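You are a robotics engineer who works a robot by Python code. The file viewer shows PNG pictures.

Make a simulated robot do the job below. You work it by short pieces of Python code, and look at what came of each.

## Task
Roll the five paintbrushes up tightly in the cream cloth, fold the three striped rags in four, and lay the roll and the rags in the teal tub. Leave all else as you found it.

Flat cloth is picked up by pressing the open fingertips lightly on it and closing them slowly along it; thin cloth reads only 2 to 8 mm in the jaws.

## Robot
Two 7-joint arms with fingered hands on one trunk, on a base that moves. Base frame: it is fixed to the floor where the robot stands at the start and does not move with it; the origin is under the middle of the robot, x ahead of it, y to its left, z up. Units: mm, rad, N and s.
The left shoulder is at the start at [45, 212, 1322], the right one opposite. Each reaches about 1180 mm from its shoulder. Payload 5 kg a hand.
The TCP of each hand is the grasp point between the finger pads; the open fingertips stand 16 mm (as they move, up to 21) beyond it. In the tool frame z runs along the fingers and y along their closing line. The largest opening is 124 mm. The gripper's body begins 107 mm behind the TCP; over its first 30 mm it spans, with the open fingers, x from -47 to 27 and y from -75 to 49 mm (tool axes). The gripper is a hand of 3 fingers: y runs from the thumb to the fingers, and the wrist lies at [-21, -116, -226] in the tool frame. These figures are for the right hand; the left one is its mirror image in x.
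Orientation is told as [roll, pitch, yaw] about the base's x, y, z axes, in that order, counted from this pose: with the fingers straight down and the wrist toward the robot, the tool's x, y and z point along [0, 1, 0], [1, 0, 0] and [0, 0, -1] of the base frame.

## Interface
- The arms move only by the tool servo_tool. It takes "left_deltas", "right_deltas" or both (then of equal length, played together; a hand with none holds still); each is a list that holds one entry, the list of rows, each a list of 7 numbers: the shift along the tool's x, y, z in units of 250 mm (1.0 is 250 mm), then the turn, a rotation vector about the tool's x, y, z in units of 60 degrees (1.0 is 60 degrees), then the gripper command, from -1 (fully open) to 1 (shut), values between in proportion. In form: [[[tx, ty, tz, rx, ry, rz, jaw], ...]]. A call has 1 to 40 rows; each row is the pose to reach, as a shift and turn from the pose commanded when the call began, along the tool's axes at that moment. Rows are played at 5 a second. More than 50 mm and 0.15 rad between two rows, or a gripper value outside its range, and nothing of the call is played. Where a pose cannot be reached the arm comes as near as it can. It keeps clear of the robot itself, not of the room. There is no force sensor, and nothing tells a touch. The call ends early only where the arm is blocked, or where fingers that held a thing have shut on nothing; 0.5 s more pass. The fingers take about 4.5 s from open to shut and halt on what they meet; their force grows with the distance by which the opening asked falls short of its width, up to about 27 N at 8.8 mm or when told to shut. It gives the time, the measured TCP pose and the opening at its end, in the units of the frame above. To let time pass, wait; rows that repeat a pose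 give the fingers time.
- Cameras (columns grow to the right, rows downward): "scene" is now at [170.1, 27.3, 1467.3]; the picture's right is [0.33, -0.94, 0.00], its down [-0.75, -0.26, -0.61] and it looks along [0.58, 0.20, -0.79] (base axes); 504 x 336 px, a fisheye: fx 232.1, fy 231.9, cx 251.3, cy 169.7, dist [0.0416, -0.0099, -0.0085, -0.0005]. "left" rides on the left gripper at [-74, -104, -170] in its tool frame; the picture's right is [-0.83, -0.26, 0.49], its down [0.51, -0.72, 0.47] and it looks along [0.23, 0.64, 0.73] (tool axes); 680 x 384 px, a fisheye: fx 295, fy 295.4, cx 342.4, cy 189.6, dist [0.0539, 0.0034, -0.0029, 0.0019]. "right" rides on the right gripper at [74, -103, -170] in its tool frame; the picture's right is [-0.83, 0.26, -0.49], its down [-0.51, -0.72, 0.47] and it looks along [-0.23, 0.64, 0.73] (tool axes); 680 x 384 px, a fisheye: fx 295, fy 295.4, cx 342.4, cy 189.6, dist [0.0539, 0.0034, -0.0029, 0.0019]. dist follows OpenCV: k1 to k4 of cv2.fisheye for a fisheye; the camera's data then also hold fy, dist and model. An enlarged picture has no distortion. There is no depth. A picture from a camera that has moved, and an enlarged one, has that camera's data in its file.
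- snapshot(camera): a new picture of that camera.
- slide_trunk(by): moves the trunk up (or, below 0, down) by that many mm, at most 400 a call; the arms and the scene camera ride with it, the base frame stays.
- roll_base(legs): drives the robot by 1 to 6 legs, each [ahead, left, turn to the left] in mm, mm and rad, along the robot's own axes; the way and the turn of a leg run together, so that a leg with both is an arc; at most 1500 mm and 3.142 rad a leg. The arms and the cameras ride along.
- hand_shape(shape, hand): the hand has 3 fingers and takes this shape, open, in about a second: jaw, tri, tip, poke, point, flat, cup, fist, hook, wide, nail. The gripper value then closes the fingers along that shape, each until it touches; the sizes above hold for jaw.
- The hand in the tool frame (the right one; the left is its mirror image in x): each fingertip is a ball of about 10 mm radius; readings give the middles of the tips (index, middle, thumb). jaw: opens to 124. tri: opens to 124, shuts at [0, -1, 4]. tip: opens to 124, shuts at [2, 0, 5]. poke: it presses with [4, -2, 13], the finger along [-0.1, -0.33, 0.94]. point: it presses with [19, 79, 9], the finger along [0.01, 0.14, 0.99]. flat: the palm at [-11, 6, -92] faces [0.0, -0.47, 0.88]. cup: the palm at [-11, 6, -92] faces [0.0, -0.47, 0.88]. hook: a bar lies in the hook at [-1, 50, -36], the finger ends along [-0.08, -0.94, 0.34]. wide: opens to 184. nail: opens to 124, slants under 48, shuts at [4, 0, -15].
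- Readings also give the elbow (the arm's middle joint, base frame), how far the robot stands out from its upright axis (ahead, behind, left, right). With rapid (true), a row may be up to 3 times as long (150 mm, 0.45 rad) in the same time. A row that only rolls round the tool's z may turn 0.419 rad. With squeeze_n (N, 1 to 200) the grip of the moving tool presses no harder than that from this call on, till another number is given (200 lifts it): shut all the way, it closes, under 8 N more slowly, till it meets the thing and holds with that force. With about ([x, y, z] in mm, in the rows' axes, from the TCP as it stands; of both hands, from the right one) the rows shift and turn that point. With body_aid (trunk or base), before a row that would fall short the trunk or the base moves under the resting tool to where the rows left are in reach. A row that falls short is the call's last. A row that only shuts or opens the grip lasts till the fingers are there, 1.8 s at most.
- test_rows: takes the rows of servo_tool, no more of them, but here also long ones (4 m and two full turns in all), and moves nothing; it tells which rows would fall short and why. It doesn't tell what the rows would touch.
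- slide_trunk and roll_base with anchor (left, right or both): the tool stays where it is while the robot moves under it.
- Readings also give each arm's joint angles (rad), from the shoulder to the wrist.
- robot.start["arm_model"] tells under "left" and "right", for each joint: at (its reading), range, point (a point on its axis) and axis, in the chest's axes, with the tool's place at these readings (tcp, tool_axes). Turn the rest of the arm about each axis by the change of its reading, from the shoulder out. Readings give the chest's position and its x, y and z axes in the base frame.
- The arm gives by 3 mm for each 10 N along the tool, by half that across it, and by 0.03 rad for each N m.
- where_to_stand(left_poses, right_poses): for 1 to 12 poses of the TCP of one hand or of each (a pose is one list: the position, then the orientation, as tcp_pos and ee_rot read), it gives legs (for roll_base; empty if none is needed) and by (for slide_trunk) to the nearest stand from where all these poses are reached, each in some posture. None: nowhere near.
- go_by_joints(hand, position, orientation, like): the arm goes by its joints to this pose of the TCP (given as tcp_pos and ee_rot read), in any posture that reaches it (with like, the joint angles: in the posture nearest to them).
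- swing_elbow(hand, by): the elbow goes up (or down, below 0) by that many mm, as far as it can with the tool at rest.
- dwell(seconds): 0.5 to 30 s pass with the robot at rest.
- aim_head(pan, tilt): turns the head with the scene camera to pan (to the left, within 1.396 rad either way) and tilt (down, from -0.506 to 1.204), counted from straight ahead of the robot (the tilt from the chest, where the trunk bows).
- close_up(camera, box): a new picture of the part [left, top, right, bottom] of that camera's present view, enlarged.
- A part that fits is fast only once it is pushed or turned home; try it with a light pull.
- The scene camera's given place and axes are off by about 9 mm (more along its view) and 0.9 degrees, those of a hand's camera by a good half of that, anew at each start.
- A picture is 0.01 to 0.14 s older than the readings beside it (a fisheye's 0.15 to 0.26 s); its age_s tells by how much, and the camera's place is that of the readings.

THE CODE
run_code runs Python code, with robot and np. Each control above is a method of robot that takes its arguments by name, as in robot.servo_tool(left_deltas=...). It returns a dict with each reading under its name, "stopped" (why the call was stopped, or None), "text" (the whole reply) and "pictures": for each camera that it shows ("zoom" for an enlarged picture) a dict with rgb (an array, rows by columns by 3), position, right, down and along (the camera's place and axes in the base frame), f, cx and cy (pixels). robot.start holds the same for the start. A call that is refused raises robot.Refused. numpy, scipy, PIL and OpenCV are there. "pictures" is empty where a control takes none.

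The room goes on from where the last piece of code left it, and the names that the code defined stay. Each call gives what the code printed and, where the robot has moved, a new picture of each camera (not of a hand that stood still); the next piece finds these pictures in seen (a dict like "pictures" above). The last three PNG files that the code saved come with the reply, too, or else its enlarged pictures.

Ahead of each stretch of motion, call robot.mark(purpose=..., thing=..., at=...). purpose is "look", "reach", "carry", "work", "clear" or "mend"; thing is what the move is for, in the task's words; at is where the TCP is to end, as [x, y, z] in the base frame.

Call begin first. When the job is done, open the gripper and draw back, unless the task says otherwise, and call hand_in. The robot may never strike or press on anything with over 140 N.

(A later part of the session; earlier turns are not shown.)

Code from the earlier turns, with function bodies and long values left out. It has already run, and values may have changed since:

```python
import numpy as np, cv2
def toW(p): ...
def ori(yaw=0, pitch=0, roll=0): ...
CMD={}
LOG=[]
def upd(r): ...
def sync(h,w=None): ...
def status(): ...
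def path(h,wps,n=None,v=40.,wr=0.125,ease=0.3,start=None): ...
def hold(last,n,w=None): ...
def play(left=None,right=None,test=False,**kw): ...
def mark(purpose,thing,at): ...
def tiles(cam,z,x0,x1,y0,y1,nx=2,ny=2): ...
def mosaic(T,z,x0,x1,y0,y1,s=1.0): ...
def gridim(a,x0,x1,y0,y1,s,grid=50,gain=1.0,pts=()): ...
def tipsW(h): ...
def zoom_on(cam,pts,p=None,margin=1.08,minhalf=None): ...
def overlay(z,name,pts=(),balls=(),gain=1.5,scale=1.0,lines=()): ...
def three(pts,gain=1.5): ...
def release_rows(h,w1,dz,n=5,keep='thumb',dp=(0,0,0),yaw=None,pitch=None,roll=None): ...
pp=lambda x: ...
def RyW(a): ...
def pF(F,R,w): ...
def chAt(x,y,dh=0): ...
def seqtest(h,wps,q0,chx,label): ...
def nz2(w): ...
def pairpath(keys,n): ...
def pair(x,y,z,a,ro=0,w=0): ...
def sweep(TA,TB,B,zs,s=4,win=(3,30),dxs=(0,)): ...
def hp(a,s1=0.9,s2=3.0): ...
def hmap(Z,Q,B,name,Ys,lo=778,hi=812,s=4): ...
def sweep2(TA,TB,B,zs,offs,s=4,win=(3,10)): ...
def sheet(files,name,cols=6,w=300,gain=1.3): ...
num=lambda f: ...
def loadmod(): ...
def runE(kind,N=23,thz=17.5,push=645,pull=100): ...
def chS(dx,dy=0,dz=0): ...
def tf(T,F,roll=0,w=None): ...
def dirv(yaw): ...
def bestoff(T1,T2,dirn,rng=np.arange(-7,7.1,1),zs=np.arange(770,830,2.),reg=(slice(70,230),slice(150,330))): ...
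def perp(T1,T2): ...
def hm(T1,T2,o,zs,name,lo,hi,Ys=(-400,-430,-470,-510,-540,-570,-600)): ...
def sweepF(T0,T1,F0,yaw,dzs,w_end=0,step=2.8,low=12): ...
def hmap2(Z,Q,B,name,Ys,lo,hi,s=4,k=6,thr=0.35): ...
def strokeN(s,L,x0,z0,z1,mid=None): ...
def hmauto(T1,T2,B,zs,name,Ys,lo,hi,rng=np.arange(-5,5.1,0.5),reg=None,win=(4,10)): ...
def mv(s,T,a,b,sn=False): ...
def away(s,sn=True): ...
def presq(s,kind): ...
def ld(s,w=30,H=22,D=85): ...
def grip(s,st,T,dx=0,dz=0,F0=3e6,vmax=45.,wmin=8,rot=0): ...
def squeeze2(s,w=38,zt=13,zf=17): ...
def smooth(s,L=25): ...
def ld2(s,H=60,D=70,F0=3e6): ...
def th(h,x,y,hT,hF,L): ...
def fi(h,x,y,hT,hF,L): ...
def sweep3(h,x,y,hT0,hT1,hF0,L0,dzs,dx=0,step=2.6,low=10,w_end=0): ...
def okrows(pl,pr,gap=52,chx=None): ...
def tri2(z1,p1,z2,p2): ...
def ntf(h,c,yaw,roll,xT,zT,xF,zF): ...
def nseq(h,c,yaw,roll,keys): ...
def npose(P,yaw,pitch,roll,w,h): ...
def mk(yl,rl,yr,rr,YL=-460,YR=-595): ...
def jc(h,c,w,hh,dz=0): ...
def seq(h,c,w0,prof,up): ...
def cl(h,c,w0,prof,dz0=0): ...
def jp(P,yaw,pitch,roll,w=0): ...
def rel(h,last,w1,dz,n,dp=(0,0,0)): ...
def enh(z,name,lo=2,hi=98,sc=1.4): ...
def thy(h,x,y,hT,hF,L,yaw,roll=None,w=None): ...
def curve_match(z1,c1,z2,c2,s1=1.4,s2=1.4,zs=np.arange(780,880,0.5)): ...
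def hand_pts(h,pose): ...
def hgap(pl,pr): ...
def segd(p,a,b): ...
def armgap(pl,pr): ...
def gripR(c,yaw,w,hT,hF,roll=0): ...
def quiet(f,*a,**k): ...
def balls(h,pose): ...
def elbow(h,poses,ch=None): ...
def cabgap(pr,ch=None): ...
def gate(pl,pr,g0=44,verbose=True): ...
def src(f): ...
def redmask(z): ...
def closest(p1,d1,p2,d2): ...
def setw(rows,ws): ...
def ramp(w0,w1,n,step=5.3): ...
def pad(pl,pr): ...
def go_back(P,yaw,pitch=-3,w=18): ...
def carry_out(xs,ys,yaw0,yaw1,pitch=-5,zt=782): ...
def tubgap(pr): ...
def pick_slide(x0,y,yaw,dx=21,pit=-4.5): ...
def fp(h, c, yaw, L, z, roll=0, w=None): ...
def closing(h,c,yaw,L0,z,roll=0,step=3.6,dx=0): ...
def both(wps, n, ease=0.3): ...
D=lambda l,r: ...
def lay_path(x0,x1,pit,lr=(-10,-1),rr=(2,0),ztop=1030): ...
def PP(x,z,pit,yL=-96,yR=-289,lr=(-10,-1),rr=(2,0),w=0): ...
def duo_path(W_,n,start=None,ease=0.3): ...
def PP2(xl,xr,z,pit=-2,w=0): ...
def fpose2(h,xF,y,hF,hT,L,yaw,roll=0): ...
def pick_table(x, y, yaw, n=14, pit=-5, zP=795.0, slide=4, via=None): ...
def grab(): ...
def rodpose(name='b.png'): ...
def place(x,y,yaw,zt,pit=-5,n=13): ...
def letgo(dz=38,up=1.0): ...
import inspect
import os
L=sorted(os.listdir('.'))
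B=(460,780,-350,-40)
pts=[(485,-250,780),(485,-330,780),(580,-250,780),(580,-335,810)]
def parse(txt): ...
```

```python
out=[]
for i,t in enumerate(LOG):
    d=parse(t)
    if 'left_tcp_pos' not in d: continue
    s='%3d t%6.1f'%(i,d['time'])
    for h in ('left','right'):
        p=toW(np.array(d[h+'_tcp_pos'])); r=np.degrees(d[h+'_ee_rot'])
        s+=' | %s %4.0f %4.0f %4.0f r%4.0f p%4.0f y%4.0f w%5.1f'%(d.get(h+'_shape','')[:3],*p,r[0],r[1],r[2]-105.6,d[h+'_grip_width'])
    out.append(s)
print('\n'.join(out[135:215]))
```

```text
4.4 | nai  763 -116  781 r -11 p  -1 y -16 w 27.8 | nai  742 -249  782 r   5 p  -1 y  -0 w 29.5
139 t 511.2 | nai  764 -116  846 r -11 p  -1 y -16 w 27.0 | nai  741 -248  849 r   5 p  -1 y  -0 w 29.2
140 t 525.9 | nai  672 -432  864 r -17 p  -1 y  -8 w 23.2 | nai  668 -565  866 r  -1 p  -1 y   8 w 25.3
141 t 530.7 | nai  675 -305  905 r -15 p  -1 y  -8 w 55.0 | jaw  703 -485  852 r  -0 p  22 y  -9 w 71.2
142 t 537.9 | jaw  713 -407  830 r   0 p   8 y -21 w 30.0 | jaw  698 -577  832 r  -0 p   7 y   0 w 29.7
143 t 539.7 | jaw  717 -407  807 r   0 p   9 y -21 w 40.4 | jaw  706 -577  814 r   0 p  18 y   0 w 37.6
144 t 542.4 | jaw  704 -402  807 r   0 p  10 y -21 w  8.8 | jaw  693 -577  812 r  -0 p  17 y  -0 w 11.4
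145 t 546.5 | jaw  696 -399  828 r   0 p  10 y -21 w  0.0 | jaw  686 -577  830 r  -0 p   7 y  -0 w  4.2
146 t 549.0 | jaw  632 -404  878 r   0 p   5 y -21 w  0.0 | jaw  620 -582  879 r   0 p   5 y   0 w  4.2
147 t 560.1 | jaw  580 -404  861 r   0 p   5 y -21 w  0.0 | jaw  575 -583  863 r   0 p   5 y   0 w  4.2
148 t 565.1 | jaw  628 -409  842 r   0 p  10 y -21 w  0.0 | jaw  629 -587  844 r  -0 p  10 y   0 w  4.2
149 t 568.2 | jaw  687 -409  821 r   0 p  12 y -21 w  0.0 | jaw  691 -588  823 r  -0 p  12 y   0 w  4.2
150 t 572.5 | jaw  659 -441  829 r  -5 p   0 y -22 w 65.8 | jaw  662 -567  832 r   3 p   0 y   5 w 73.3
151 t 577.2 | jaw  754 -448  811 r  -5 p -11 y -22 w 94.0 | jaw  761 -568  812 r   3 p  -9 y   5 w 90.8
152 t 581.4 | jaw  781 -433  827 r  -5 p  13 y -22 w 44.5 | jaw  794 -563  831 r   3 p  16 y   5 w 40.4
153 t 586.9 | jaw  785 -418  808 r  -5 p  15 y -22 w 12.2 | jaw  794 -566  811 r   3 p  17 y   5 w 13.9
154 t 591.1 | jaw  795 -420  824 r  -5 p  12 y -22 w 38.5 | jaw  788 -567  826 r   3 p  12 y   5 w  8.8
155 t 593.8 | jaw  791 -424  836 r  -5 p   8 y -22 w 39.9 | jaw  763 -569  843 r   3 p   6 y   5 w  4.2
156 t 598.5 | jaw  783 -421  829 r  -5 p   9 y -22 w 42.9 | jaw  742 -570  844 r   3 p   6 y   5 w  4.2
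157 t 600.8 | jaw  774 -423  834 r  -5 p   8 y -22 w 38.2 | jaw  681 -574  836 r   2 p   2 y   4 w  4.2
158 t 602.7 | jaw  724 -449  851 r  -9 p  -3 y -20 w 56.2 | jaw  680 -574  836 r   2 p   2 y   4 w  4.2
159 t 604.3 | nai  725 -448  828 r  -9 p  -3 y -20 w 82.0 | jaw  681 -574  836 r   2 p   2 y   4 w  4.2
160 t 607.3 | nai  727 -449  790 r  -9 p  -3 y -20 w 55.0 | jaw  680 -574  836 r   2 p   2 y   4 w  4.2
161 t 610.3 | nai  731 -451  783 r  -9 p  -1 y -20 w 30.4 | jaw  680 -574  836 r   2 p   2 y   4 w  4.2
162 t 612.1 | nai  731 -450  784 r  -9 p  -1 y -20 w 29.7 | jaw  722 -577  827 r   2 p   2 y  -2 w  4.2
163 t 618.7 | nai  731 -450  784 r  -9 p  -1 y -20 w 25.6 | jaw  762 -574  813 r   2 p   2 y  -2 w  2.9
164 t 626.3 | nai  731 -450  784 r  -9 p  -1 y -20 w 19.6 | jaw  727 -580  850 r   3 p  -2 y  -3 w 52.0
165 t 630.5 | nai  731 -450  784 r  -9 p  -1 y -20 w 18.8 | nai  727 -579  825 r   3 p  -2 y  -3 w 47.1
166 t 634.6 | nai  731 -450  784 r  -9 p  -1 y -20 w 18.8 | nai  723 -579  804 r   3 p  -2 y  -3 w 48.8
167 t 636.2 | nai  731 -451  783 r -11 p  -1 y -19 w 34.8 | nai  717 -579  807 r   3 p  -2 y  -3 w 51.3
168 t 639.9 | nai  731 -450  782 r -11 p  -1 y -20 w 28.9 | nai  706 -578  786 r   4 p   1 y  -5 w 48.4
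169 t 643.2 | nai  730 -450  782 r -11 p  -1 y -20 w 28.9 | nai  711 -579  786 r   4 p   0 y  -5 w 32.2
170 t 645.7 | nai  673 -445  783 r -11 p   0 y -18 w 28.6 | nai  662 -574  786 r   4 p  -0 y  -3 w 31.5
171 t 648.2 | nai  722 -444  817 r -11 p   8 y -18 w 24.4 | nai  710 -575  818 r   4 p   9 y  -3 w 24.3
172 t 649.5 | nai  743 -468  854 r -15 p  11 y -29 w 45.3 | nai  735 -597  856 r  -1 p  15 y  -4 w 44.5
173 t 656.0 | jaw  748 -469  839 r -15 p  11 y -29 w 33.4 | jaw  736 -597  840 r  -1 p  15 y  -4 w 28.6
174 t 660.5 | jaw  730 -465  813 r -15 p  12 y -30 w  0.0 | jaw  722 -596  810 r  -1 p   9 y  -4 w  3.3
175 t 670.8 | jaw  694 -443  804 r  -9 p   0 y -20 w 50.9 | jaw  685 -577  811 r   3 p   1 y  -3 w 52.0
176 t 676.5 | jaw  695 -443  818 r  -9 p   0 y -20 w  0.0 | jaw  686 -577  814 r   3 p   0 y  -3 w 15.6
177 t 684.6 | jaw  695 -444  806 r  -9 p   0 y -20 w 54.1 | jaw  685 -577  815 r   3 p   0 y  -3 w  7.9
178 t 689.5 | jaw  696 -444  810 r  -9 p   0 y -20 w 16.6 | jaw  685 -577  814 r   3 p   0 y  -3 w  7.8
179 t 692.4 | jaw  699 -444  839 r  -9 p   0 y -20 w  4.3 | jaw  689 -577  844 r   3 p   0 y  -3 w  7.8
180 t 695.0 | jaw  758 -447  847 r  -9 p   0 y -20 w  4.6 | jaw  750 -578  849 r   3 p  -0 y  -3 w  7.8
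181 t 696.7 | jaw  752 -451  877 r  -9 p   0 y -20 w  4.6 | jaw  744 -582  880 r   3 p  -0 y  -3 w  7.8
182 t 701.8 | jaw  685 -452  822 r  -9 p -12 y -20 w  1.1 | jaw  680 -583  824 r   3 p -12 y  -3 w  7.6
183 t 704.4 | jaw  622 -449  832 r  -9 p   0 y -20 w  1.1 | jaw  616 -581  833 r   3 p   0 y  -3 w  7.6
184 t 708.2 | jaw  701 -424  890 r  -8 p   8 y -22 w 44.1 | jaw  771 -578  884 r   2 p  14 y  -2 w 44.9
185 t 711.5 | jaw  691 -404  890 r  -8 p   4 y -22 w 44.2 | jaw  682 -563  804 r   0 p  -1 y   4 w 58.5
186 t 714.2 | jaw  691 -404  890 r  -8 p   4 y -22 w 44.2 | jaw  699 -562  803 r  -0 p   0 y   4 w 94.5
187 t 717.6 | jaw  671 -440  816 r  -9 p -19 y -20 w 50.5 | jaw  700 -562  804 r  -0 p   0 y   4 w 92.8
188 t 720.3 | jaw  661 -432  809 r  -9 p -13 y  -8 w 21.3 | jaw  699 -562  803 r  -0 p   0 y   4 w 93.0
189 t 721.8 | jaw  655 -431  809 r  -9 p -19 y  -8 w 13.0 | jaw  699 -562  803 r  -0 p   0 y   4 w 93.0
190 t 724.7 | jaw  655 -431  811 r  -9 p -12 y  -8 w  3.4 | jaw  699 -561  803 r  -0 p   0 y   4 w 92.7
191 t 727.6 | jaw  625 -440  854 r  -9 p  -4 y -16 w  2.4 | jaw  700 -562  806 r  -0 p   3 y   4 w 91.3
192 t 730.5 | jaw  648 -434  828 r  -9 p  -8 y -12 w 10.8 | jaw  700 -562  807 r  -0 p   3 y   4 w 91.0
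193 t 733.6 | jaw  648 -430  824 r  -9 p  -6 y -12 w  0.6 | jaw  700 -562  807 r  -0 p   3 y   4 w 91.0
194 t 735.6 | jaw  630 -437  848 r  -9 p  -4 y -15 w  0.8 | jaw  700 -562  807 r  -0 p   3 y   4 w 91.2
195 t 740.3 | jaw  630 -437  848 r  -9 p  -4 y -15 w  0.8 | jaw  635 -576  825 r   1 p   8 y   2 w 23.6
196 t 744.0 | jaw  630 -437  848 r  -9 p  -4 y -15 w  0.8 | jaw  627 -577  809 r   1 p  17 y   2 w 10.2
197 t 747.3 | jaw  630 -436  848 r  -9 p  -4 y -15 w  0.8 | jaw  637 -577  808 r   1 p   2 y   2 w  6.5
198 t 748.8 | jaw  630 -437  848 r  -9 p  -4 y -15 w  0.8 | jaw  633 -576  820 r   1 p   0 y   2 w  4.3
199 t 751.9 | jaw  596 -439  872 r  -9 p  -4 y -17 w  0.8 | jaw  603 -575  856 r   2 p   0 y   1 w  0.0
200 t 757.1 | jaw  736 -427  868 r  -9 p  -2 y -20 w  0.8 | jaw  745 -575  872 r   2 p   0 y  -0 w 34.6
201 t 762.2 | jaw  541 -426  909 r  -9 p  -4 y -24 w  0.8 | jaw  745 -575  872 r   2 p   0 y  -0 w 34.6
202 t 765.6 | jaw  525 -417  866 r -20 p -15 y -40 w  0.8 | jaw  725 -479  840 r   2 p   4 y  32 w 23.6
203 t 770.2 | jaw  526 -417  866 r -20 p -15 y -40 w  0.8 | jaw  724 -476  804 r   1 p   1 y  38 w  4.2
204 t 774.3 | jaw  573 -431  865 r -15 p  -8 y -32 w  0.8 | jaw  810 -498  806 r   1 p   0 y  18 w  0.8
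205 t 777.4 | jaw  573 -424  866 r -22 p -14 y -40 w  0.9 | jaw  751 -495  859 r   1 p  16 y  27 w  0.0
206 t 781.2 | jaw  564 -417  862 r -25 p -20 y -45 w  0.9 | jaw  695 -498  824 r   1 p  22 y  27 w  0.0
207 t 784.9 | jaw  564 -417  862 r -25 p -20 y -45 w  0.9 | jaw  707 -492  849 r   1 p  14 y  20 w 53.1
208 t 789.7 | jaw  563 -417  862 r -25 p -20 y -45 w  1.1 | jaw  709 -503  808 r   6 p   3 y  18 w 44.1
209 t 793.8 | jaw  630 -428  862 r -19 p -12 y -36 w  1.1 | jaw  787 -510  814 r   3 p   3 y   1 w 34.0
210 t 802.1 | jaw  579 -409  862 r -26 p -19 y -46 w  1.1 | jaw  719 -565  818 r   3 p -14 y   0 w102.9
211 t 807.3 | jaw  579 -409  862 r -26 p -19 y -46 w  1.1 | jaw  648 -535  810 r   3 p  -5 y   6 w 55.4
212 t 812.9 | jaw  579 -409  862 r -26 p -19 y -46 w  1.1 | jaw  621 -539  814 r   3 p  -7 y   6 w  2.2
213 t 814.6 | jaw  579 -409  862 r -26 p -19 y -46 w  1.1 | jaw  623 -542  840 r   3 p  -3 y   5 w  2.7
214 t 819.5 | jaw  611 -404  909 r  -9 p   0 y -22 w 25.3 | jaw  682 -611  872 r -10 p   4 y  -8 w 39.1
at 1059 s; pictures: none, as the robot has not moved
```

```python
print('\n'.join(out[95:140]))
print()
print('\n'.join(out[244:275]))
```

```text
95 t 312.0 | jaw  719  216  808 r   0 p -30 y  -1 w  4.0 | jaw  722   -5  810 r   0 p -30 y   0 w  5.2
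 96 t 313.5 | jaw  694  216  809 r   0 p -20 y  -0 w 27.8 | jaw  697   -5  812 r   0 p -20 y   0 w 25.1
 97 t 316.8 | jaw  743  278  799 r  -0 p -65 y -65 w 48.4 | jaw  659 -111  900 r   0 p -30 y  10 w 46.5
 98 t 321.5 | jaw  755  223  794 r  -0 p -65 y -65 w  0.0 | jaw  660 -111  900 r   0 p -30 y  10 w 46.5
 99 t 325.6 | jaw  755   37  872 r  22 p  -6 y -79 w  0.0 | jaw  660 -111  900 r   0 p -30 y  10 w 46.5
100 t 328.1 | jaw  755   -7  812 r  28 p  28 y -78 w  0.0 | jaw  660 -111  900 r   0 p -30 y  10 w 46.5
101 t 330.1 | jaw  755  -22  822 r  25 p   9 y -80 w 25.5 | jaw  659 -111  900 r   0 p -30 y  10 w 46.5
102 t 333.4 | jaw  735   -0  966 r  21 p -29 y -82 w 40.4 | jaw  770 -345 1100 r  -0 p -42 y  -6 w 48.3
103 t 338.9 | jaw  867 -139 1148 r   0 p -44 y  -0 w 48.4 | jaw  872 -345 1152 r  -0 p -44 y   1 w 48.3
104 t 344.8 | jaw  901 -137 1114 r  -0 p -44 y   0 w 13.3 | jaw  905 -343 1116 r  -0 p -44 y   0 w 17.2
105 t 348.5 | jaw  875 -137 1139 r   0 p -44 y  -0 w  7.3 | jaw  881 -343 1142 r  -0 p -44 y   0 w  7.6
106 t 355.0 | jaw  651  220  949 r   0 p -36 y  -0 w  5.0 | jaw  655   -1  953 r  -0 p -36 y   0 w  3.8
107 t 358.9 | jaw  546  219  806 r   0 p -30 y  -0 w  5.0 | jaw  549   -1  810 r  -0 p -30 y   0 w  3.8
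108 t 363.7 | jaw  521  220  806 r   0 p -20 y   0 w 25.6 | jaw  524   -1  811 r   0 p -20 y   0 w 25.9
109 t 367.0 | jaw  576  277  797 r   0 p -65 y -65 w 48.9 | jaw  535 -171  885 r   0 p -15 y  -5 w 47.9
110 t 372.4 | jaw  582  222  792 r   0 p -65 y -65 w  0.0 | jaw  535 -171  885 r   0 p -15 y  -5 w 47.9
111 t 376.8 | jaw  581   62  862 r  22 p  -6 y -80 w  0.0 | jaw  535 -171  885 r   0 p -15 y  -5 w 47.9
112 t 378.9 | jaw  580   22  811 r  28 p  27 y -78 w  0.0 | jaw  535 -171  885 r   0 p -15 y  -5 w 47.9
113 t 380.6 | jaw  580    7  819 r  24 p   4 y -79 w 23.6 | jaw  534 -171  885 r   0 p -15 y  -5 w 47.9
114 t 388.4 | jaw  516  -58  830 r  20 p -19 y -79 w 51.3 | jaw  415 -540  868 r   0 p  -4 y -15 w 47.9
115 t 390.0 | jaw  516  -58  830 r  20 p -19 y -79 w 51.3 | jaw  425 -551  805 r  -0 p  -4 y  -0 w 47.9
116 t 393.5 | jaw  516  -58  831 r  20 p -19 y -79 w 51.3 | jaw  440 -551  796 r  -0 p  -5 y  -0 w 15.9
117 t 396.8 | jaw  516  -58  830 r  20 p -19 y -79 w 51.3 | jaw  447 -525  851 r   0 p  -6 y  -0 w  2.1
118 t 415.7 | jaw  333  201  935 r -45 p -10 y  10 w 51.3 | jaw  359  -41 1181 r  12 p -30 y  -0 w  1.9
119 t 422.7 | jaw  350  152  974 r -72 p   8 y -12 w 45.3 | jaw  406   41 1182 r  12 p -30 y  72 w  0.0
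120 t 431.6 | jaw  378   80  912 r -68 p   0 y  35 w 37.9 | jaw  406   40 1181 r  12 p -30 y  72 w  0.0
121 t 435.5 | jaw  378   80  903 r -68 p   0 y  35 w  3.4 | jaw  406   41 1182 r  12 p -30 y  72 w  0.0
122 t 441.2 | jaw  337  209 1063 r   0 p -18 y  -0 w  1.6 | jaw  342  -57 1064 r  15 p -18 y  -0 w  0.0
123 t 447.2 | jaw  488  221  907 r   0 p -18 y  -0 w  1.6 | jaw  493  -42  896 r  10 p -18 y  -0 w  0.0
124 t 452.3 | jaw  384  221  810 r  -0 p -30 y  -0 w  1.6 | jaw  402  -41  813 r   4 p -30 y   0 w  0.0
125 t 453.8 | jaw  382  219  809 r   0 p -30 y  -3 w  1.6 | jaw  374  -41  812 r   3 p -30 y  -4 w  0.0
126 t 456.6 | jaw  348  255  840 r   0 p -30 y -20 w 43.8 | jaw  360  -44  850 r   0 p -12 y  -4 w 28.6
127 t 462.3 | jaw  415  261  788 r   0 p -65 y -65 w 55.8 | jaw  450  -15  801 r  -0 p  -1 y   3 w 12.8
128 t 466.8 | jaw  406  223  794 r  -0 p -65 y -65 w  0.0 | jaw  454 -271  890 r   3 p  -3 y  -0 w 48.8
129 t 470.9 | jaw  407    0  861 r  25 p   8 y -79 w  0.0 | jaw  455 -271  889 r   3 p  -3 y  -0 w 48.8
130 t 474.1 | jaw  404  -30  820 r  32 p  42 y -86 w  0.0 | jaw  454 -270  890 r   3 p  -3 y  -0 w 48.8
131 t 476.3 | jaw  412  -38  821 r -15 p  34 y-128 w  0.0 | jaw  454 -271  890 r   3 p  -3 y  -0 w 48.8
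132 t 479.4 | jaw  395  -80  870 r   3 p   8 y -80 w 27.8 | jaw  454 -271  889 r   3 p  -3 y  -0 w 48.8
133 t 489.5 | nai  762 -116  842 r -11 p  -1 y -16 w 69.5 | nai  748 -248  846 r   5 p  -1 y  -0 w 68.8
134 t 491.4 | nai  764 -116  798 r -11 p  -1 y -16 w 72.8 | nai  743 -248  799 r   5 p  -1 y  -0 w 71.5
135 t 494.3 | nai  761 -116  796 r -11 p  -0 y -16 w 71.5 | nai  741 -247  798 r   5 p  -0 y  -0 w 70.5
136 t 497.6 | nai  765 -116  800 r -11 p  -1 y -16 w 71.0 | nai  742 -249  795 r   5 p  -1 y  -0 w 60.1
137 t 501.9 | nai  764 -116  792 r -11 p  -1 y -16 w 60.0 | nai  742 -248  794 r   5 p  -1 y  -0 w 60.1
138 t 504.4 | nai  763 -116  781 r -11 p  -1 y -16 w 27.8 | nai  742 -249  782 r   5 p  -1 y  -0 w 29.5
139 t 511.2 | nai  764 -116  846 r -11 p  -1 y -16 w 27.0 | nai  741 -248  849 r   5 p  -1 y  -0 w 29.2

244 t 906.5 | nai  641   40  909 r  -8 p  -0 y -10 w 23.8 | nai  671 -545  814 r   0 p  -5 y   2 w  6.1
245 t 911.8 | nai  641   40  910 r  -8 p  -0 y -10 w 23.8 | nai  833 -214  786 r   0 p  -1 y  -1 w  5.1
246 t 917.8 | nai  641   40  909 r  -8 p  -0 y -10 w 23.8 | nai  716 -503  801 r   0 p  -1 y   9 w 20.8
247 t 919.0 | nai  641   40  909 r  -8 p  -0 y -10 w 23.8 | nai  717 -502  786 r   0 p  -2 y   9 w 21.1
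248 t 921.0 | nai  641   40  909 r  -8 p  -0 y -10 w 23.8 | nai  717 -502  786 r   0 p  -2 y   9 w  3.8
249 t 923.7 | nai  641   40  909 r  -8 p  -0 y -10 w 23.8 | nai  749 -484  802 r   0 p  -2 y -11 w  3.8
250 t 928.4 | nai  640   40  909 r  -8 p  -0 y -10 w 23.8 | nai  768 -202  784 r   0 p  -5 y  -2 w  3.4
251 t 933.9 | nai  715 -385  885 r  -3 p   0 y -17 w 98.1 | nai  725 -584  880 r  -3 p  -0 y  -0 w100.2
252 t 938.9 | jaw  713 -394  800 r  -0 p  -1 y -15 w 44.9 | jaw  721 -588  803 r  -0 p  -1 y   0 w 41.1
253 t 943.3 | jaw  713 -393  799 r   0 p  -2 y -15 w  3.8 | jaw  721 -587  803 r  -0 p  -2 y   0 w  3.0
254 t 944.7 | jaw  713 -394  836 r   0 p  -2 y -15 w  3.6 | jaw  721 -588  840 r  -0 p  -1 y   0 w  2.9
255 t 948.4 | jaw  668 -309 1098 r  -7 p  -2 y -23 w  3.4 | jaw  676 -503 1102 r  -9 p  -1 y  -3 w  0.0
256 t 960.2 | jaw  716  -95  822 r  -1 p  -2 y -10 w  3.4 | jaw  715 -289  824 r  -0 p  -2 y   2 w  0.0
257 t 967.1 | jaw  668  -96  850 r  -1 p  -2 y -10 w  3.4 | jaw  667 -290  851 r   0 p  -2 y   2 w  0.0
258 t 970.1 | jaw  638  -96  801 r  -1 p  -2 y -10 w  3.4 | jaw  650 -290  803 r   0 p  -2 y   2 w  0.0
259 t 972.2 | jaw  655  -98  808 r  -1 p  -2 y -10 w 33.1 | jaw  667 -289  809 r   0 p  -2 y   2 w 35.1
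260 t 975.6 | jaw  710  -93  802 r   0 p  14 y -10 w 30.9 | jaw  708 -289  805 r   0 p  14 y   2 w 31.8
261 t 979.3 | jaw  569   35  892 r  -8 p   0 y -20 w 48.8 | jaw  744 -226  869 r  -0 p   3 y  -0 w 73.3
262 t 988.4 | jaw  569   35  892 r  -8 p   0 y -20 w 48.8 | nai  764 -199  783 r   0 p  -6 y   5 w 18.3
263 t 990.3 | jaw  569   35  892 r  -8 p   0 y -20 w 48.8 | nai  764 -199  783 r   0 p  -6 y   5 w  6.1
264 t 991.6 | jaw  569   35  892 r  -8 p   0 y -20 w 48.8 | nai  757 -200  811 r   0 p  -5 y   5 w  6.1
265 t 995.0 | jaw  569   35  892 r  -8 p   0 y -20 w 48.8 | nai  608 -189  784 r   0 p  -6 y  -1 w  4.6
266 t 997.2 | jaw  569   35  892 r  -8 p   0 y -20 w 48.8 | nai  615 -189  822 r   0 p  -6 y  -1 w 17.7
267 t1000.7 | jaw  569   35  892 r  -8 p   0 y -20 w 48.8 | nai  790 -205  782 r   0 p  -4 y  -1 w 17.8
268 t1002.4 | jaw  569   35  892 r  -8 p   0 y -20 w 48.8 | nai  790 -204  781 r   0 p  -4 y  -1 w  5.0
269 t1003.7 | jaw  569   35  892 r  -8 p   0 y -20 w 48.8 | nai  782 -205  811 r   0 p  -4 y  -1 w  4.8
270 t1007.2 | jaw  569   35  892 r  -8 p   0 y -20 w 48.8 | nai  595 -189  790 r   0 p  -7 y  -1 w  4.6
271 t1009.7 | jaw  569   35  892 r  -8 p   0 y -20 w 48.8 | nai  603 -189  828 r   0 p  -7 y  -1 w 16.5
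272 t1013.4 | jaw  569   35  892 r  -8 p   0 y -20 w 48.8 | nai  829 -196  784 r   0 p  -6 y  -1 w 17.2
273 t1014.1 | jaw  569   35  892 r  -8 p   0 y -20 w 48.8 | nai  824 -196  783 r   0 p  -6 y  -1 w 18.6
274 t1016.0 | jaw  569   35  892 r  -8 p   0 y -20 w 48.8 | nai  825 -196  784 r   0 p  -6 y  -1 w  6.0
at 1059 s; pictures: none, as the robot has not moved
```

```python
print('\n'.join(out[28:95]))
```

```text
28 t 101.7 | jaw  503 -207  796 r   0 p  -0 y   7 w  4.6 | nai  619 -435  870 r   0 p   0 y -18 w 25.6
 29 t 103.2 | jaw  525 -206  826 r  -0 p -11 y   3 w  0.0 | nai  620 -434  870 r   0 p   0 y -18 w 25.6
 30 t 109.9 | nai  502 -208  779 r   0 p  -0 y   8 w 25.9 | nai  619 -435  870 r   0 p   0 y -18 w 25.6
 31 t 111.8 | nai  502 -208  779 r   0 p  -0 y   8 w  4.6 | nai  619 -435  870 r   0 p   0 y -18 w 25.6
 32 t 114.2 | nai  569 -205  806 r   0 p -22 y   3 w  4.6 | nai  619 -435  870 r   0 p   0 y -18 w 25.6
 33 t 115.4 | nai  571 -204  798 r   0 p -22 y   2 w  4.6 | nai  619 -435  870 r   0 p   0 y -18 w 25.6
 34 t 117.7 | nai  574 -204  797 r   0 p -22 y   2 w 17.2 | nai  619 -435  870 r   0 p   0 y -18 w 25.6
 35 t 119.8 | nai  668  -96  838 r  -0 p   0 y  -0 w 49.4 | nai  619 -435  870 r   0 p   0 y -18 w 25.6
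 36 t 121.6 | nai  624 -203  806 r  -0 p   5 y   0 w 26.7 | nai  619 -435  871 r   0 p   0 y -18 w 25.6
 37 t 123.5 | nai  623 -202  780 r   0 p   4 y   0 w 24.8 | nai  619 -435  870 r   0 p   0 y -18 w 25.6
 38 t 125.4 | nai  622 -202  780 r   0 p   4 y   0 w  4.0 | nai  619 -435  870 r   0 p   0 y -18 w 25.6
 39 t 127.5 | nai  577 -203  808 r   0 p  28 y   2 w  4.0 | nai  619 -435  870 r   0 p   0 y -18 w 25.6
 40 t 129.2 | nai  581 -203  800 r   0 p  -0 y   2 w  4.0 | nai  619 -435  870 r   0 p   0 y -18 w 25.6
 41 t 131.2 | nai  582 -204  791 r   0 p   0 y   4 w 19.9 | nai  619 -435  870 r   0 p   0 y -18 w 25.6
 42 t 132.5 | nai  562 -201  838 r   0 p  -0 y   0 w 39.8 | nai  619 -435  870 r   0 p   0 y -18 w 25.6
 43 t 135.5 | jaw  558 -202  798 r   0 p  -0 y   0 w 79.0 | nai  619 -435  870 r   0 p   0 y -18 w 25.6
 44 t 137.8 | jaw  567 -202  798 r   0 p  -0 y   0 w 48.4 | nai  619 -435  870 r   0 p   0 y -18 w 25.6
 45 t 142.9 | jaw  645  -98  812 r  -0 p  -1 y   0 w 29.1 | jaw  647 -308  814 r   0 p  -1 y  -0 w 26.8
 46 t 144.3 | jaw  643  -97  797 r   0 p  -2 y   0 w 29.2 | jaw  646 -309  800 r   0 p  -2 y  -0 w 26.8
 47 t 147.2 | jaw  630  -98  797 r   0 p  -2 y   0 w  0.0 | jaw  632 -308  799 r   0 p  -2 y  -0 w  0.0
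 48 t 154.0 | jaw  642  -95  797 r  -0 p   3 y   0 w 29.2 | jaw  646 -311  800 r   0 p   3 y  -0 w 28.9
 49 t 155.6 | jaw  634  -95  797 r   0 p   4 y   0 w 12.4 | jaw  638 -311  799 r   0 p   4 y  -0 w 11.8
 50 t 157.2 | jaw  627  -96  805 r  -0 p  24 y  -0 w 30.9 | jaw  631 -311  809 r   0 p  24 y  -0 w 29.8
 51 t 160.0 | jaw  653  -95  796 r   0 p   1 y   0 w 40.4 | jaw  656 -311  800 r   0 p   1 y  -0 w 40.6
 52 t 162.1 | jaw  642  -96  797 r  -0 p   5 y   0 w 17.8 | jaw  645 -310  798 r  -0 p   6 y  -0 w 16.8
 53 t 165.2 | jaw  632  -96  796 r   0 p   2 y   0 w  4.0 | jaw  636 -311  798 r   0 p   2 y  -0 w  4.6
 54 t 166.7 | jaw  623  -96  825 r   0 p  -6 y   0 w  1.3 | jaw  627 -311  829 r  -0 p  -6 y  -0 w  0.0
 55 t 168.8 | jaw  610 -100  852 r   0 p  -8 y   0 w  1.3 | jaw  669 -262  830 r   0 p  -0 y  -0 w 43.8
 56 t 170.4 | jaw  584 -103  853 r   0 p -12 y  -0 w  1.3 | jaw  669 -262  830 r   0 p  -0 y  -0 w 50.9
 57 t 172.6 | jaw  583 -103  853 r   0 p -12 y  -0 w  1.3 | jaw  668 -307  799 r  -0 p   2 y  -0 w 40.4
 58 t 174.7 | jaw  583 -103  853 r   0 p -12 y  -0 w  1.3 | jaw  656 -307  798 r   0 p   4 y  -0 w 12.3
 59 t 177.8 | jaw  583 -103  853 r   0 p -12 y  -0 w  1.3 | jaw  661 -313  799 r   0 p  -1 y  12 w 44.5
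 60 t 181.1 | jaw  583 -103  853 r   0 p -12 y  -0 w  1.3 | jaw  645 -316  796 r   0 p  -4 y  12 w 13.3
 61 t 183.2 | jaw  583 -103  853 r   0 p -12 y  -0 w  1.3 | jaw  637 -318  797 r   0 p  -5 y  12 w  2.5
 62 t 187.0 | jaw  554 -100  833 r   0 p -24 y  -0 w  1.3 | jaw  585 -320  825 r   0 p -16 y  10 w  1.1
 63 t 189.1 | jaw  546  -82  826 r   0 p -26 y  -0 w  1.3 | jaw  573 -323  824 r   0 p -16 y  10 w  1.1
 64 t 190.8 | jaw  533  -83  808 r   0 p -30 y  -0 w  1.3 | jaw  554 -323  813 r   0 p -20 y  10 w  1.1
 65 t 194.0 | jaw  533  -83  808 r   0 p -30 y  -0 w  1.3 | jaw  510 -332  842 r   0 p  -5 y  10 w 38.7
 66 t 197.6 | jaw  411 -111  812 r   0 p  -0 y  -3 w 47.1 | jaw  448 -338  815 r  -0 p  -1 y   7 w 46.4
 67 t 202.2 | jaw  427 -113  794 r  -0 p  -4 y  -3 w 12.9 | jaw  463 -335  796 r   0 p  -4 y   7 w 12.2
 68 t 204.7 | jaw  434 -113  795 r  -0 p  -4 y  -3 w  4.0 | jaw  451 -334  808 r   0 p  -1 y   7 w 47.5
 69 t 207.3 | jaw  434 -113  795 r  -0 p  -4 y  -3 w  4.0 | jaw  453 -328  799 r   0 p  -2 y   7 w 29.5
 70 t 209.4 | jaw  434 -113  795 r  -0 p  -4 y  -3 w  4.0 | jaw  444 -329  796 r  -0 p  -4 y   7 w 11.2
 71 t 211.3 | jaw  434 -113  795 r  -0 p  -4 y  -3 w  4.0 | jaw  437 -330  796 r   0 p  -5 y   7 w  3.8
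 72 t 212.8 | jaw  438 -111  813 r   0 p  -4 y  -3 w  4.0 | jaw  441 -330  815 r   0 p  -4 y   7 w  2.5
 73 t 217.3 | jaw  437 -111  813 r   0 p  -4 y  -3 w  4.0 | jaw  444 -320  800 r   0 p  -5 y   2 w 26.8
 74 t 218.8 | jaw  438 -111  813 r   0 p  -4 y  -3 w  4.0 | jaw  449 -321  797 r   0 p  -4 y   2 w 13.8
 75 t 220.4 | jaw  438 -111  813 r   0 p  -4 y  -3 w  4.0 | jaw  449 -321  797 r   0 p  -4 y   2 w  4.6
 76 t 221.8 | jaw  438 -111  813 r   0 p  -4 y  -3 w  4.0 | jaw  452 -321  814 r   0 p  -4 y   2 w  0.1
 77 t 225.1 | jaw  523 -101  873 r   0 p   4 y  -0 w  4.0 | jaw  528 -319  874 r   0 p   4 y   0 w  0.0
 78 t 227.3 | jaw  574 -100  874 r  -0 p  10 y  -0 w  4.0 | jaw  578 -318  877 r   0 p  10 y  -0 w  0.0
 79 t 229.1 | jaw  582 -100  886 r   0 p  11 y  -0 w  4.0 | jaw  586 -318  888 r  -0 p  11 y  -0 w  0.0
 80 t 232.4 | jaw  629  -98  808 r  -0 p  14 y  -0 w  4.0 | jaw  635 -316  810 r  -4 p  14 y  -0 w  0.0
 81 t 236.0 | jaw  562 -130  835 r  -0 p  -2 y -15 w 69.3 | jaw  565 -280  838 r   0 p  -2 y  15 w 66.5
 82 t 240.3 | jaw  559 -130  799 r  -0 p  -2 y -15 w 46.2 | jaw  563 -280  803 r   0 p  -2 y  15 w 42.1
 83 t 244.7 | jaw  559 -130  826 r  -0 p  -2 y -15 w 27.0 | jaw  562 -280  829 r   0 p  -2 y  15 w 26.2
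 84 t 250.5 | nai  558 -143  824 r  -8 p  -1 y  -8 w 63.8 | nai  562 -275  827 r   8 p  -1 y   8 w 53.5
 85 t 254.6 | nai  556 -143  778 r  -8 p  -1 y  -8 w 50.2 | nai  561 -275  780 r   8 p  -1 y   8 w 50.5
 86 t 259.6 | nai  557 -143  794 r  -8 p  -1 y  -8 w 19.1 | nai  562 -275  797 r   8 p  -1 y   8 w 19.6
 87 t 263.2 | nai  611 -125  853 r -11 p  21 y  -8 w 10.7 | nai  615 -257  855 r  11 p  21 y   9 w  7.8
 88 t 275.0 | nai  738 -119  804 r -10 p  13 y  -8 w  9.8 | nai  742 -251  807 r  10 p  13 y   8 w  7.6
 89 t 277.6 | nai  763 -119  790 r  -8 p   3 y  -8 w  9.4 | nai  768 -251  797 r   9 p   3 y   8 w  7.8
 90 t 283.3 | nai  742 -103  868 r  -8 p  -3 y  -8 w 63.4 | nai  747 -264  876 r   8 p  -3 y   8 w 63.6
 91 t 291.1 | jaw  853  157 1137 r   0 p -62 y  -0 w 50.5 | jaw  857  -48 1138 r  -0 p -62 y   0 w 48.9
 92 t 297.6 | jaw  901  157 1111 r   0 p -62 y  -0 w 15.3 | jaw  905  -52 1114 r  -0 p -62 y   0 w 16.9
 93 t 301.6 | jaw  868  157 1130 r   0 p -62 y  -0 w 10.7 | jaw  872  -52 1132 r  -0 p -62 y   0 w  6.9
 94 t 307.1 | jaw  846  219  951 r   0 p -36 y  -0 w  4.2 | jaw  850    6  954 r   0 p -36 y  -0 w  5.4
at 1059 s; pictures: none, as the robot has not moved
```

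```python
mark('reach','paintbrushes',(600,-192,800))
p_,R_,w_=CMD['right']
play(None,[(p_+[4,0,7],ori(-4,-5,0),23),(p_+[10,0,14],ori(-2,-3,0),28)])
r=robot.hand_shape(shape='jaw',hand='right'); upd(r); sync('right',115)
Ls=[129,123.6,118.2,112.8,107.4,102,96.6,91.2,86,81,76,72]
zs=[836,831,825,819,813,808,804,801,799,797.5,796.7,796.5]
pr=[fp('right',(604.5,-190),1,L,z) for L,z in zip(Ls,zs)]
if gate(None,pr):
    play(None,pr); status(); print(tipsW('right'))
    B=(550,660,-300,-70)
    gridim(mosaic(tiles('right',792,*B,1,2),792,*B,s=4.4),*B,4.4,grid=10,gain=1.5).save('b.png')
    three([(485,-250,780),(485,-330,780),(580,-250,780),(580,-335,810)]) if False else None
    z=zoom_on('left',[(570,-90,785),(640,-90,785),(560,-240,785),(640,-240,810)]); overlay(z,'a.png',gain=1.4,scale=1.3)
    z=zoom_on('right',[(485,-250,780),(485,-330,780),(560,-250,780),(560,-335,810)]); overlay(z,'c.png',gain=1.5,scale=1.3); zR1=z
```

```text
right err 0.0 margin [1.7, 0.93, 1.92, 0.52, 2.56, 0.67, 2.42] elbowY -442.0 wristY -213.0 max dw 6.0 | hgap 159 arm 239 cab 172 -> True
left W [569.4  35.2 892. ] ypr [-19.6   0.1  -7.8] w 48.8 | cmd-meas [ 0.6 -0.2 -2. ] [-0.2 -0.  -0.4] elbow [ 420.  543. 1240.] q [1.5, 0.96, -1.78, 2.22, 0.47, -1.02, 1.48]
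right W [ 604.2 -189.7  801.1] ypr [ 1.1 -0.7 -0.1] w 51.4 | cmd-meas [ 0.2 -0.3  0.5] [ 0.1 -0.1 -0.1] elbow [ 113. -439.  949.] q [0.55, 0.54, -0.65, 1.94, 0.27, -1.25, 0.59]
t 1064.1 stopped None trunk [-528.0, 35.0]
[[ 637.9 -180.   796.7]
 [ 640.9 -203.6  796.2]
 [ 567.9 -190.1  797.5]]
at 1064 s; pictures: scene, right, b.png, a.png, c.png
```

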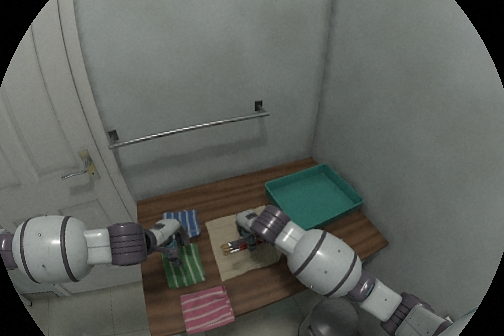

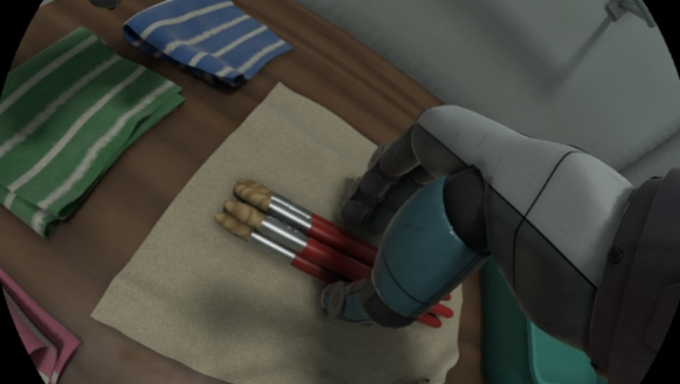

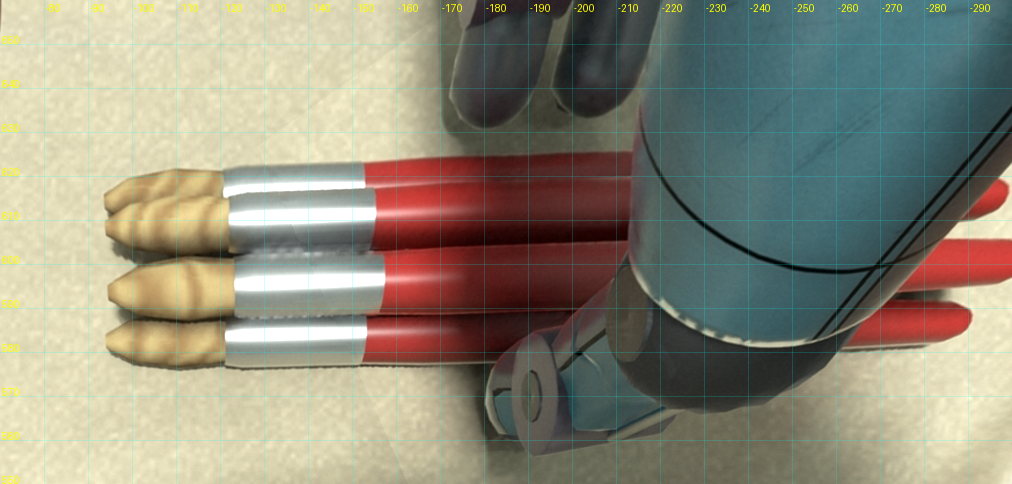

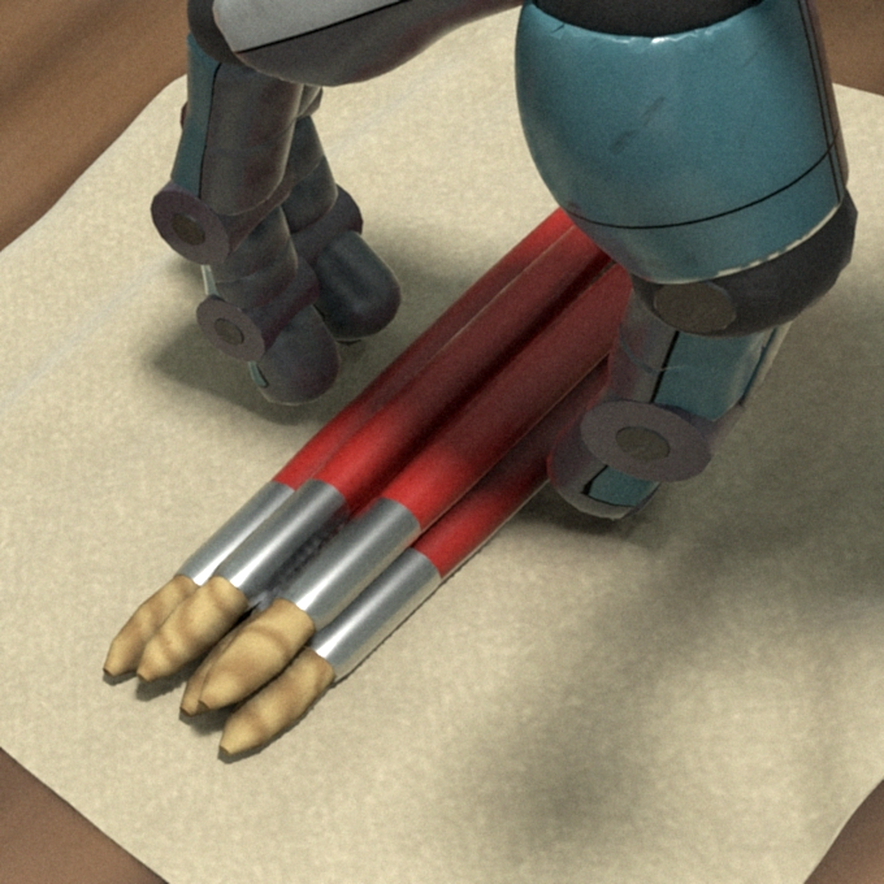

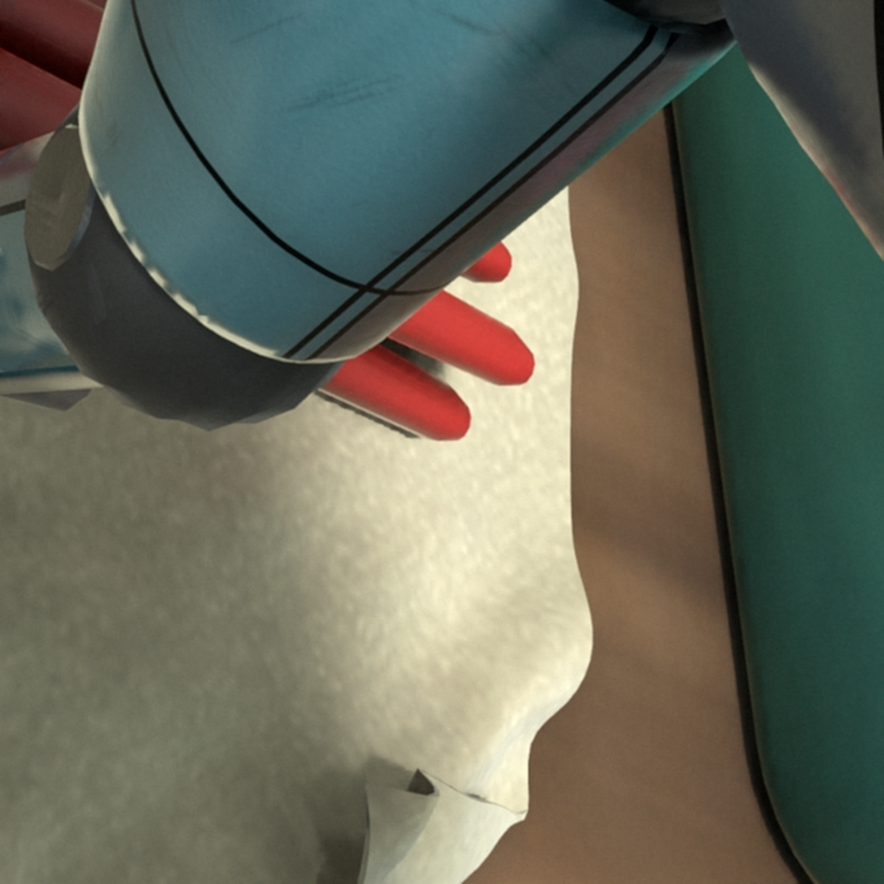

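```python
mark('work','paintbrushes',(598,-190,801))
pr=[fp('right',(604.5-(72-L)/2,-190),1,L,796.5) for L in (68.5,65,61.5,58)]
pr+=hold(pr[-1],1)
play(None,pr,squeeze_n=5); status(); print(tipsW('right'))
B=(550,660,-300,-70)
gridim(mosaic(tiles('right',792,*B,1,2),792,*B,s=4.4),*B,4.4,grid=10,gain=1.5).save('b.png')
z=zoom_on('left',[(570,-90,785),(640,-90,785),(560,-240,785),(640,-240,810)]); overlay(z,'a.png',gain=1.4,scale=1.3)
```

```text
left W [569.4  35.3 891.9] ypr [-19.6   0.1  -7.8] w 48.8 | cmd-meas [ 0.6 -0.3 -1.9] [-0.2 -0.  -0.4] elbow [ 420.  543. 1240.] q [1.5, 0.96, -1.78, 2.22, 0.47, -1.02, 1.48]
right W [ 597.5 -189.9  801.4] ypr [ 1.1 -0.7 -0.1] w 40.2 | cmd-meas [-0.1 -0.1  0.1] [ 0.1 -0.3 -0.1] elbow [ 107. -440.  949.] q [0.54, 0.54, -0.65, 1.96, 0.26, -1.26, 0.59]
t 1065.7 stopped None trunk [-528.0, 35.0]
[[ 622.4 -181.6  798. ]
 [ 627.2 -205.7  797.4]
 [ 570.6 -190.6  798.2]]
at 1067 s; pictures: scene, right, b.png, a.png
```

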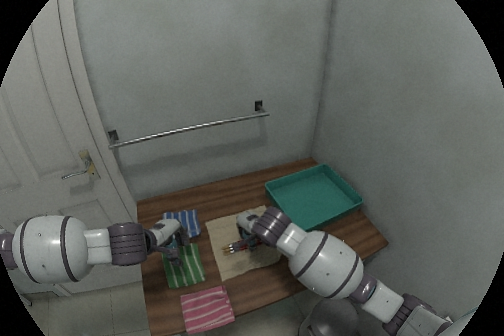

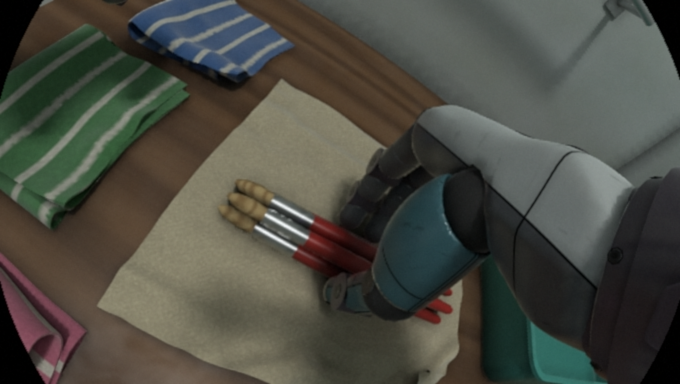

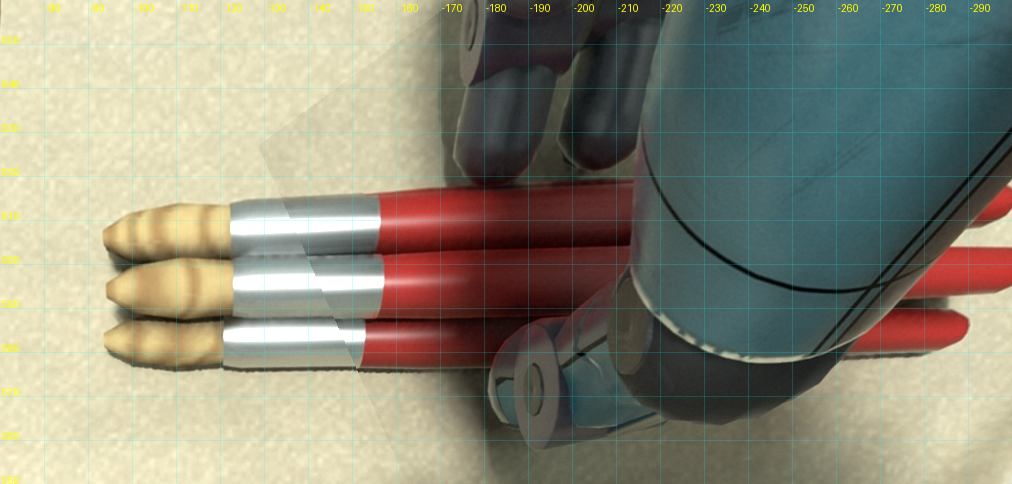

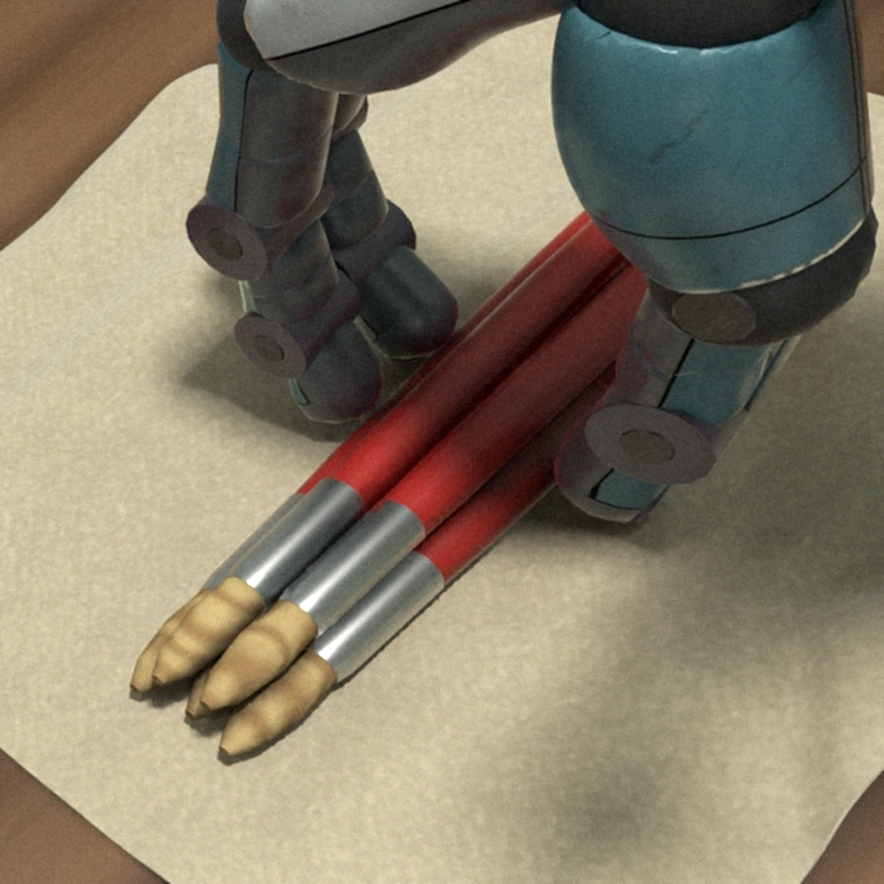

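```python
pr=[fp('right',(597.6,-190),1,L,z) for L,z in ((63,797),(68,799),(70,807),(70,819))]
pr+=path('right',[fp('right',(585,-225),10,70,838),fp('right',(545,-275),28,68,840),fp('right',(524,-289),38,66,826)],n=11,start=pr[-1])
pl=hold(tuple(CMD['left']),5)+path('left',[fp('left',(535,-35),-35,68,870,roll=-3),fp('left',(520.5,-90.5),-45,68,822)],n=10)
if gate(pl,pr):
    mark('reach','cream cloth',(524,-289,830))
    play(pl,pr,squeeze_n=200); status()
    B=(470,580,-345,-235)
    gridim(mosaic(tiles('right',785,*B,1,1),785,*B,s=7),*B,7,grid=10,gain=1.5).save('b.png')
    gridim(mosaic(tiles('left',783,*B,1,1),783,*B,s=7),*B,7,grid=10,gain=1.5).save('c.png')
    B=(460,590,-160,-30)
    gridim(mosaic(tiles('left',782,*B,2,2),782,*B,s=6),*B,6,grid=10,gain=1.5).save('a.png')
```

```text
left err 0.3 margin [1.46, 1.06, 0.68, 0.3, 2.39, 0.99, 1.53] elbowY 426.0 wristY 9.0 max dw 0.4
right err 0.2 margin [1.69, 0.94, 1.91, 0.49, 1.85, 0.71, 2.41] elbowY -580.0 wristY -379.0 max dw 5.0
camgap 165 | hgap 90 arm 239 cab 169 -> False
at 1067 s; pictures: none, as the robot has not moved
```

```python
pr=[fp('right',(597.6,-190),1,L,z) for L,z in ((63,797),(68,799),(70,807),(70,819))]
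pr+=path('right',[fp('right',(585,-225),9,70,838),fp('right',(545,-275),25,68,840),fp('right',(524,-289),33,66,826)],n=11,start=pr[-1])
if gate(pl,pr):
    mark('reach','cream cloth',(524,-289,830))
    play(pl,pr,squeeze_n=200); status()
    B=(470,580,-345,-235)
    gridim(mosaic(tiles('right',785,*B,1,1),785,*B,s=7),*B,7,grid=10,gain=1.5).save('b.png')
    gridim(mosaic(tiles('left',783,*B,1,1),783,*B,s=7),*B,7,grid=10,gain=1.5).save('c.png')
    B=(460,590,-160,-30)
    gridim(mosaic(tiles('left',782,*B,2,2),782,*B,s=6),*B,6,grid=10,gain=1.5).save('a.png')
```

```text
left err 0.3 margin [1.46, 1.06, 0.68, 0.3, 2.39, 0.99, 1.53] elbowY 426.0 wristY 9.0 max dw 0.4
right err 0.2 margin [1.67, 0.94, 1.91, 0.48, 1.93, 0.71, 2.41] elbowY -577.0 wristY -372.0 max dw 5.0
camgap 165 | hgap 93 arm 239 cab 169 -> False
at 1067 s; pictures: none, as the robot has not moved
```

```python
mark('reach','cream cloth',(524,-289,830))
play(pl,pr,squeeze_n=200); status()
B=(470,580,-345,-235)
gridim(mosaic(tiles('right',785,*B,1,1),785,*B,s=7),*B,7,grid=10,gain=1.5).save('b.png')
gridim(mosaic(tiles('left',783,*B,1,1),783,*B,s=7),*B,7,grid=10,gain=1.5).save('c.png')
B=(460,590,-160,-30)
gridim(mosaic(tiles('left',782,*B,2,2),782,*B,s=6),*B,6,grid=10,gain=1.5).save('a.png')
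```

```text
left W [520.1 -90.  827.9] ypr [-45.   -0.8   0.1] w 47.5 | cmd-meas [ 0.4 -0.4 -0.9] [-0.1  0.1 -0. ] elbow [ 486.  426. 1197.] q [1.47, 0.66, -1.88, 2.09, 0.39, -0.96, 1.24]
right W [ 524.2 -288.9  830.8] ypr [33.2 -1.  -0.1] w 46.0 | cmd-meas [-0.3 -0.2  0.2] [ 0.   0.2 -0.2] elbow [  41. -576. 1062.] q [0.51, 0.94, -0.61, 2.02, 0.93, -0.94, -0.05]
t 1070.0 stopped None trunk [-528.0, 35.0]
at 1070 s; pictures: scene, right, left, b.png, c.png, a.png
```

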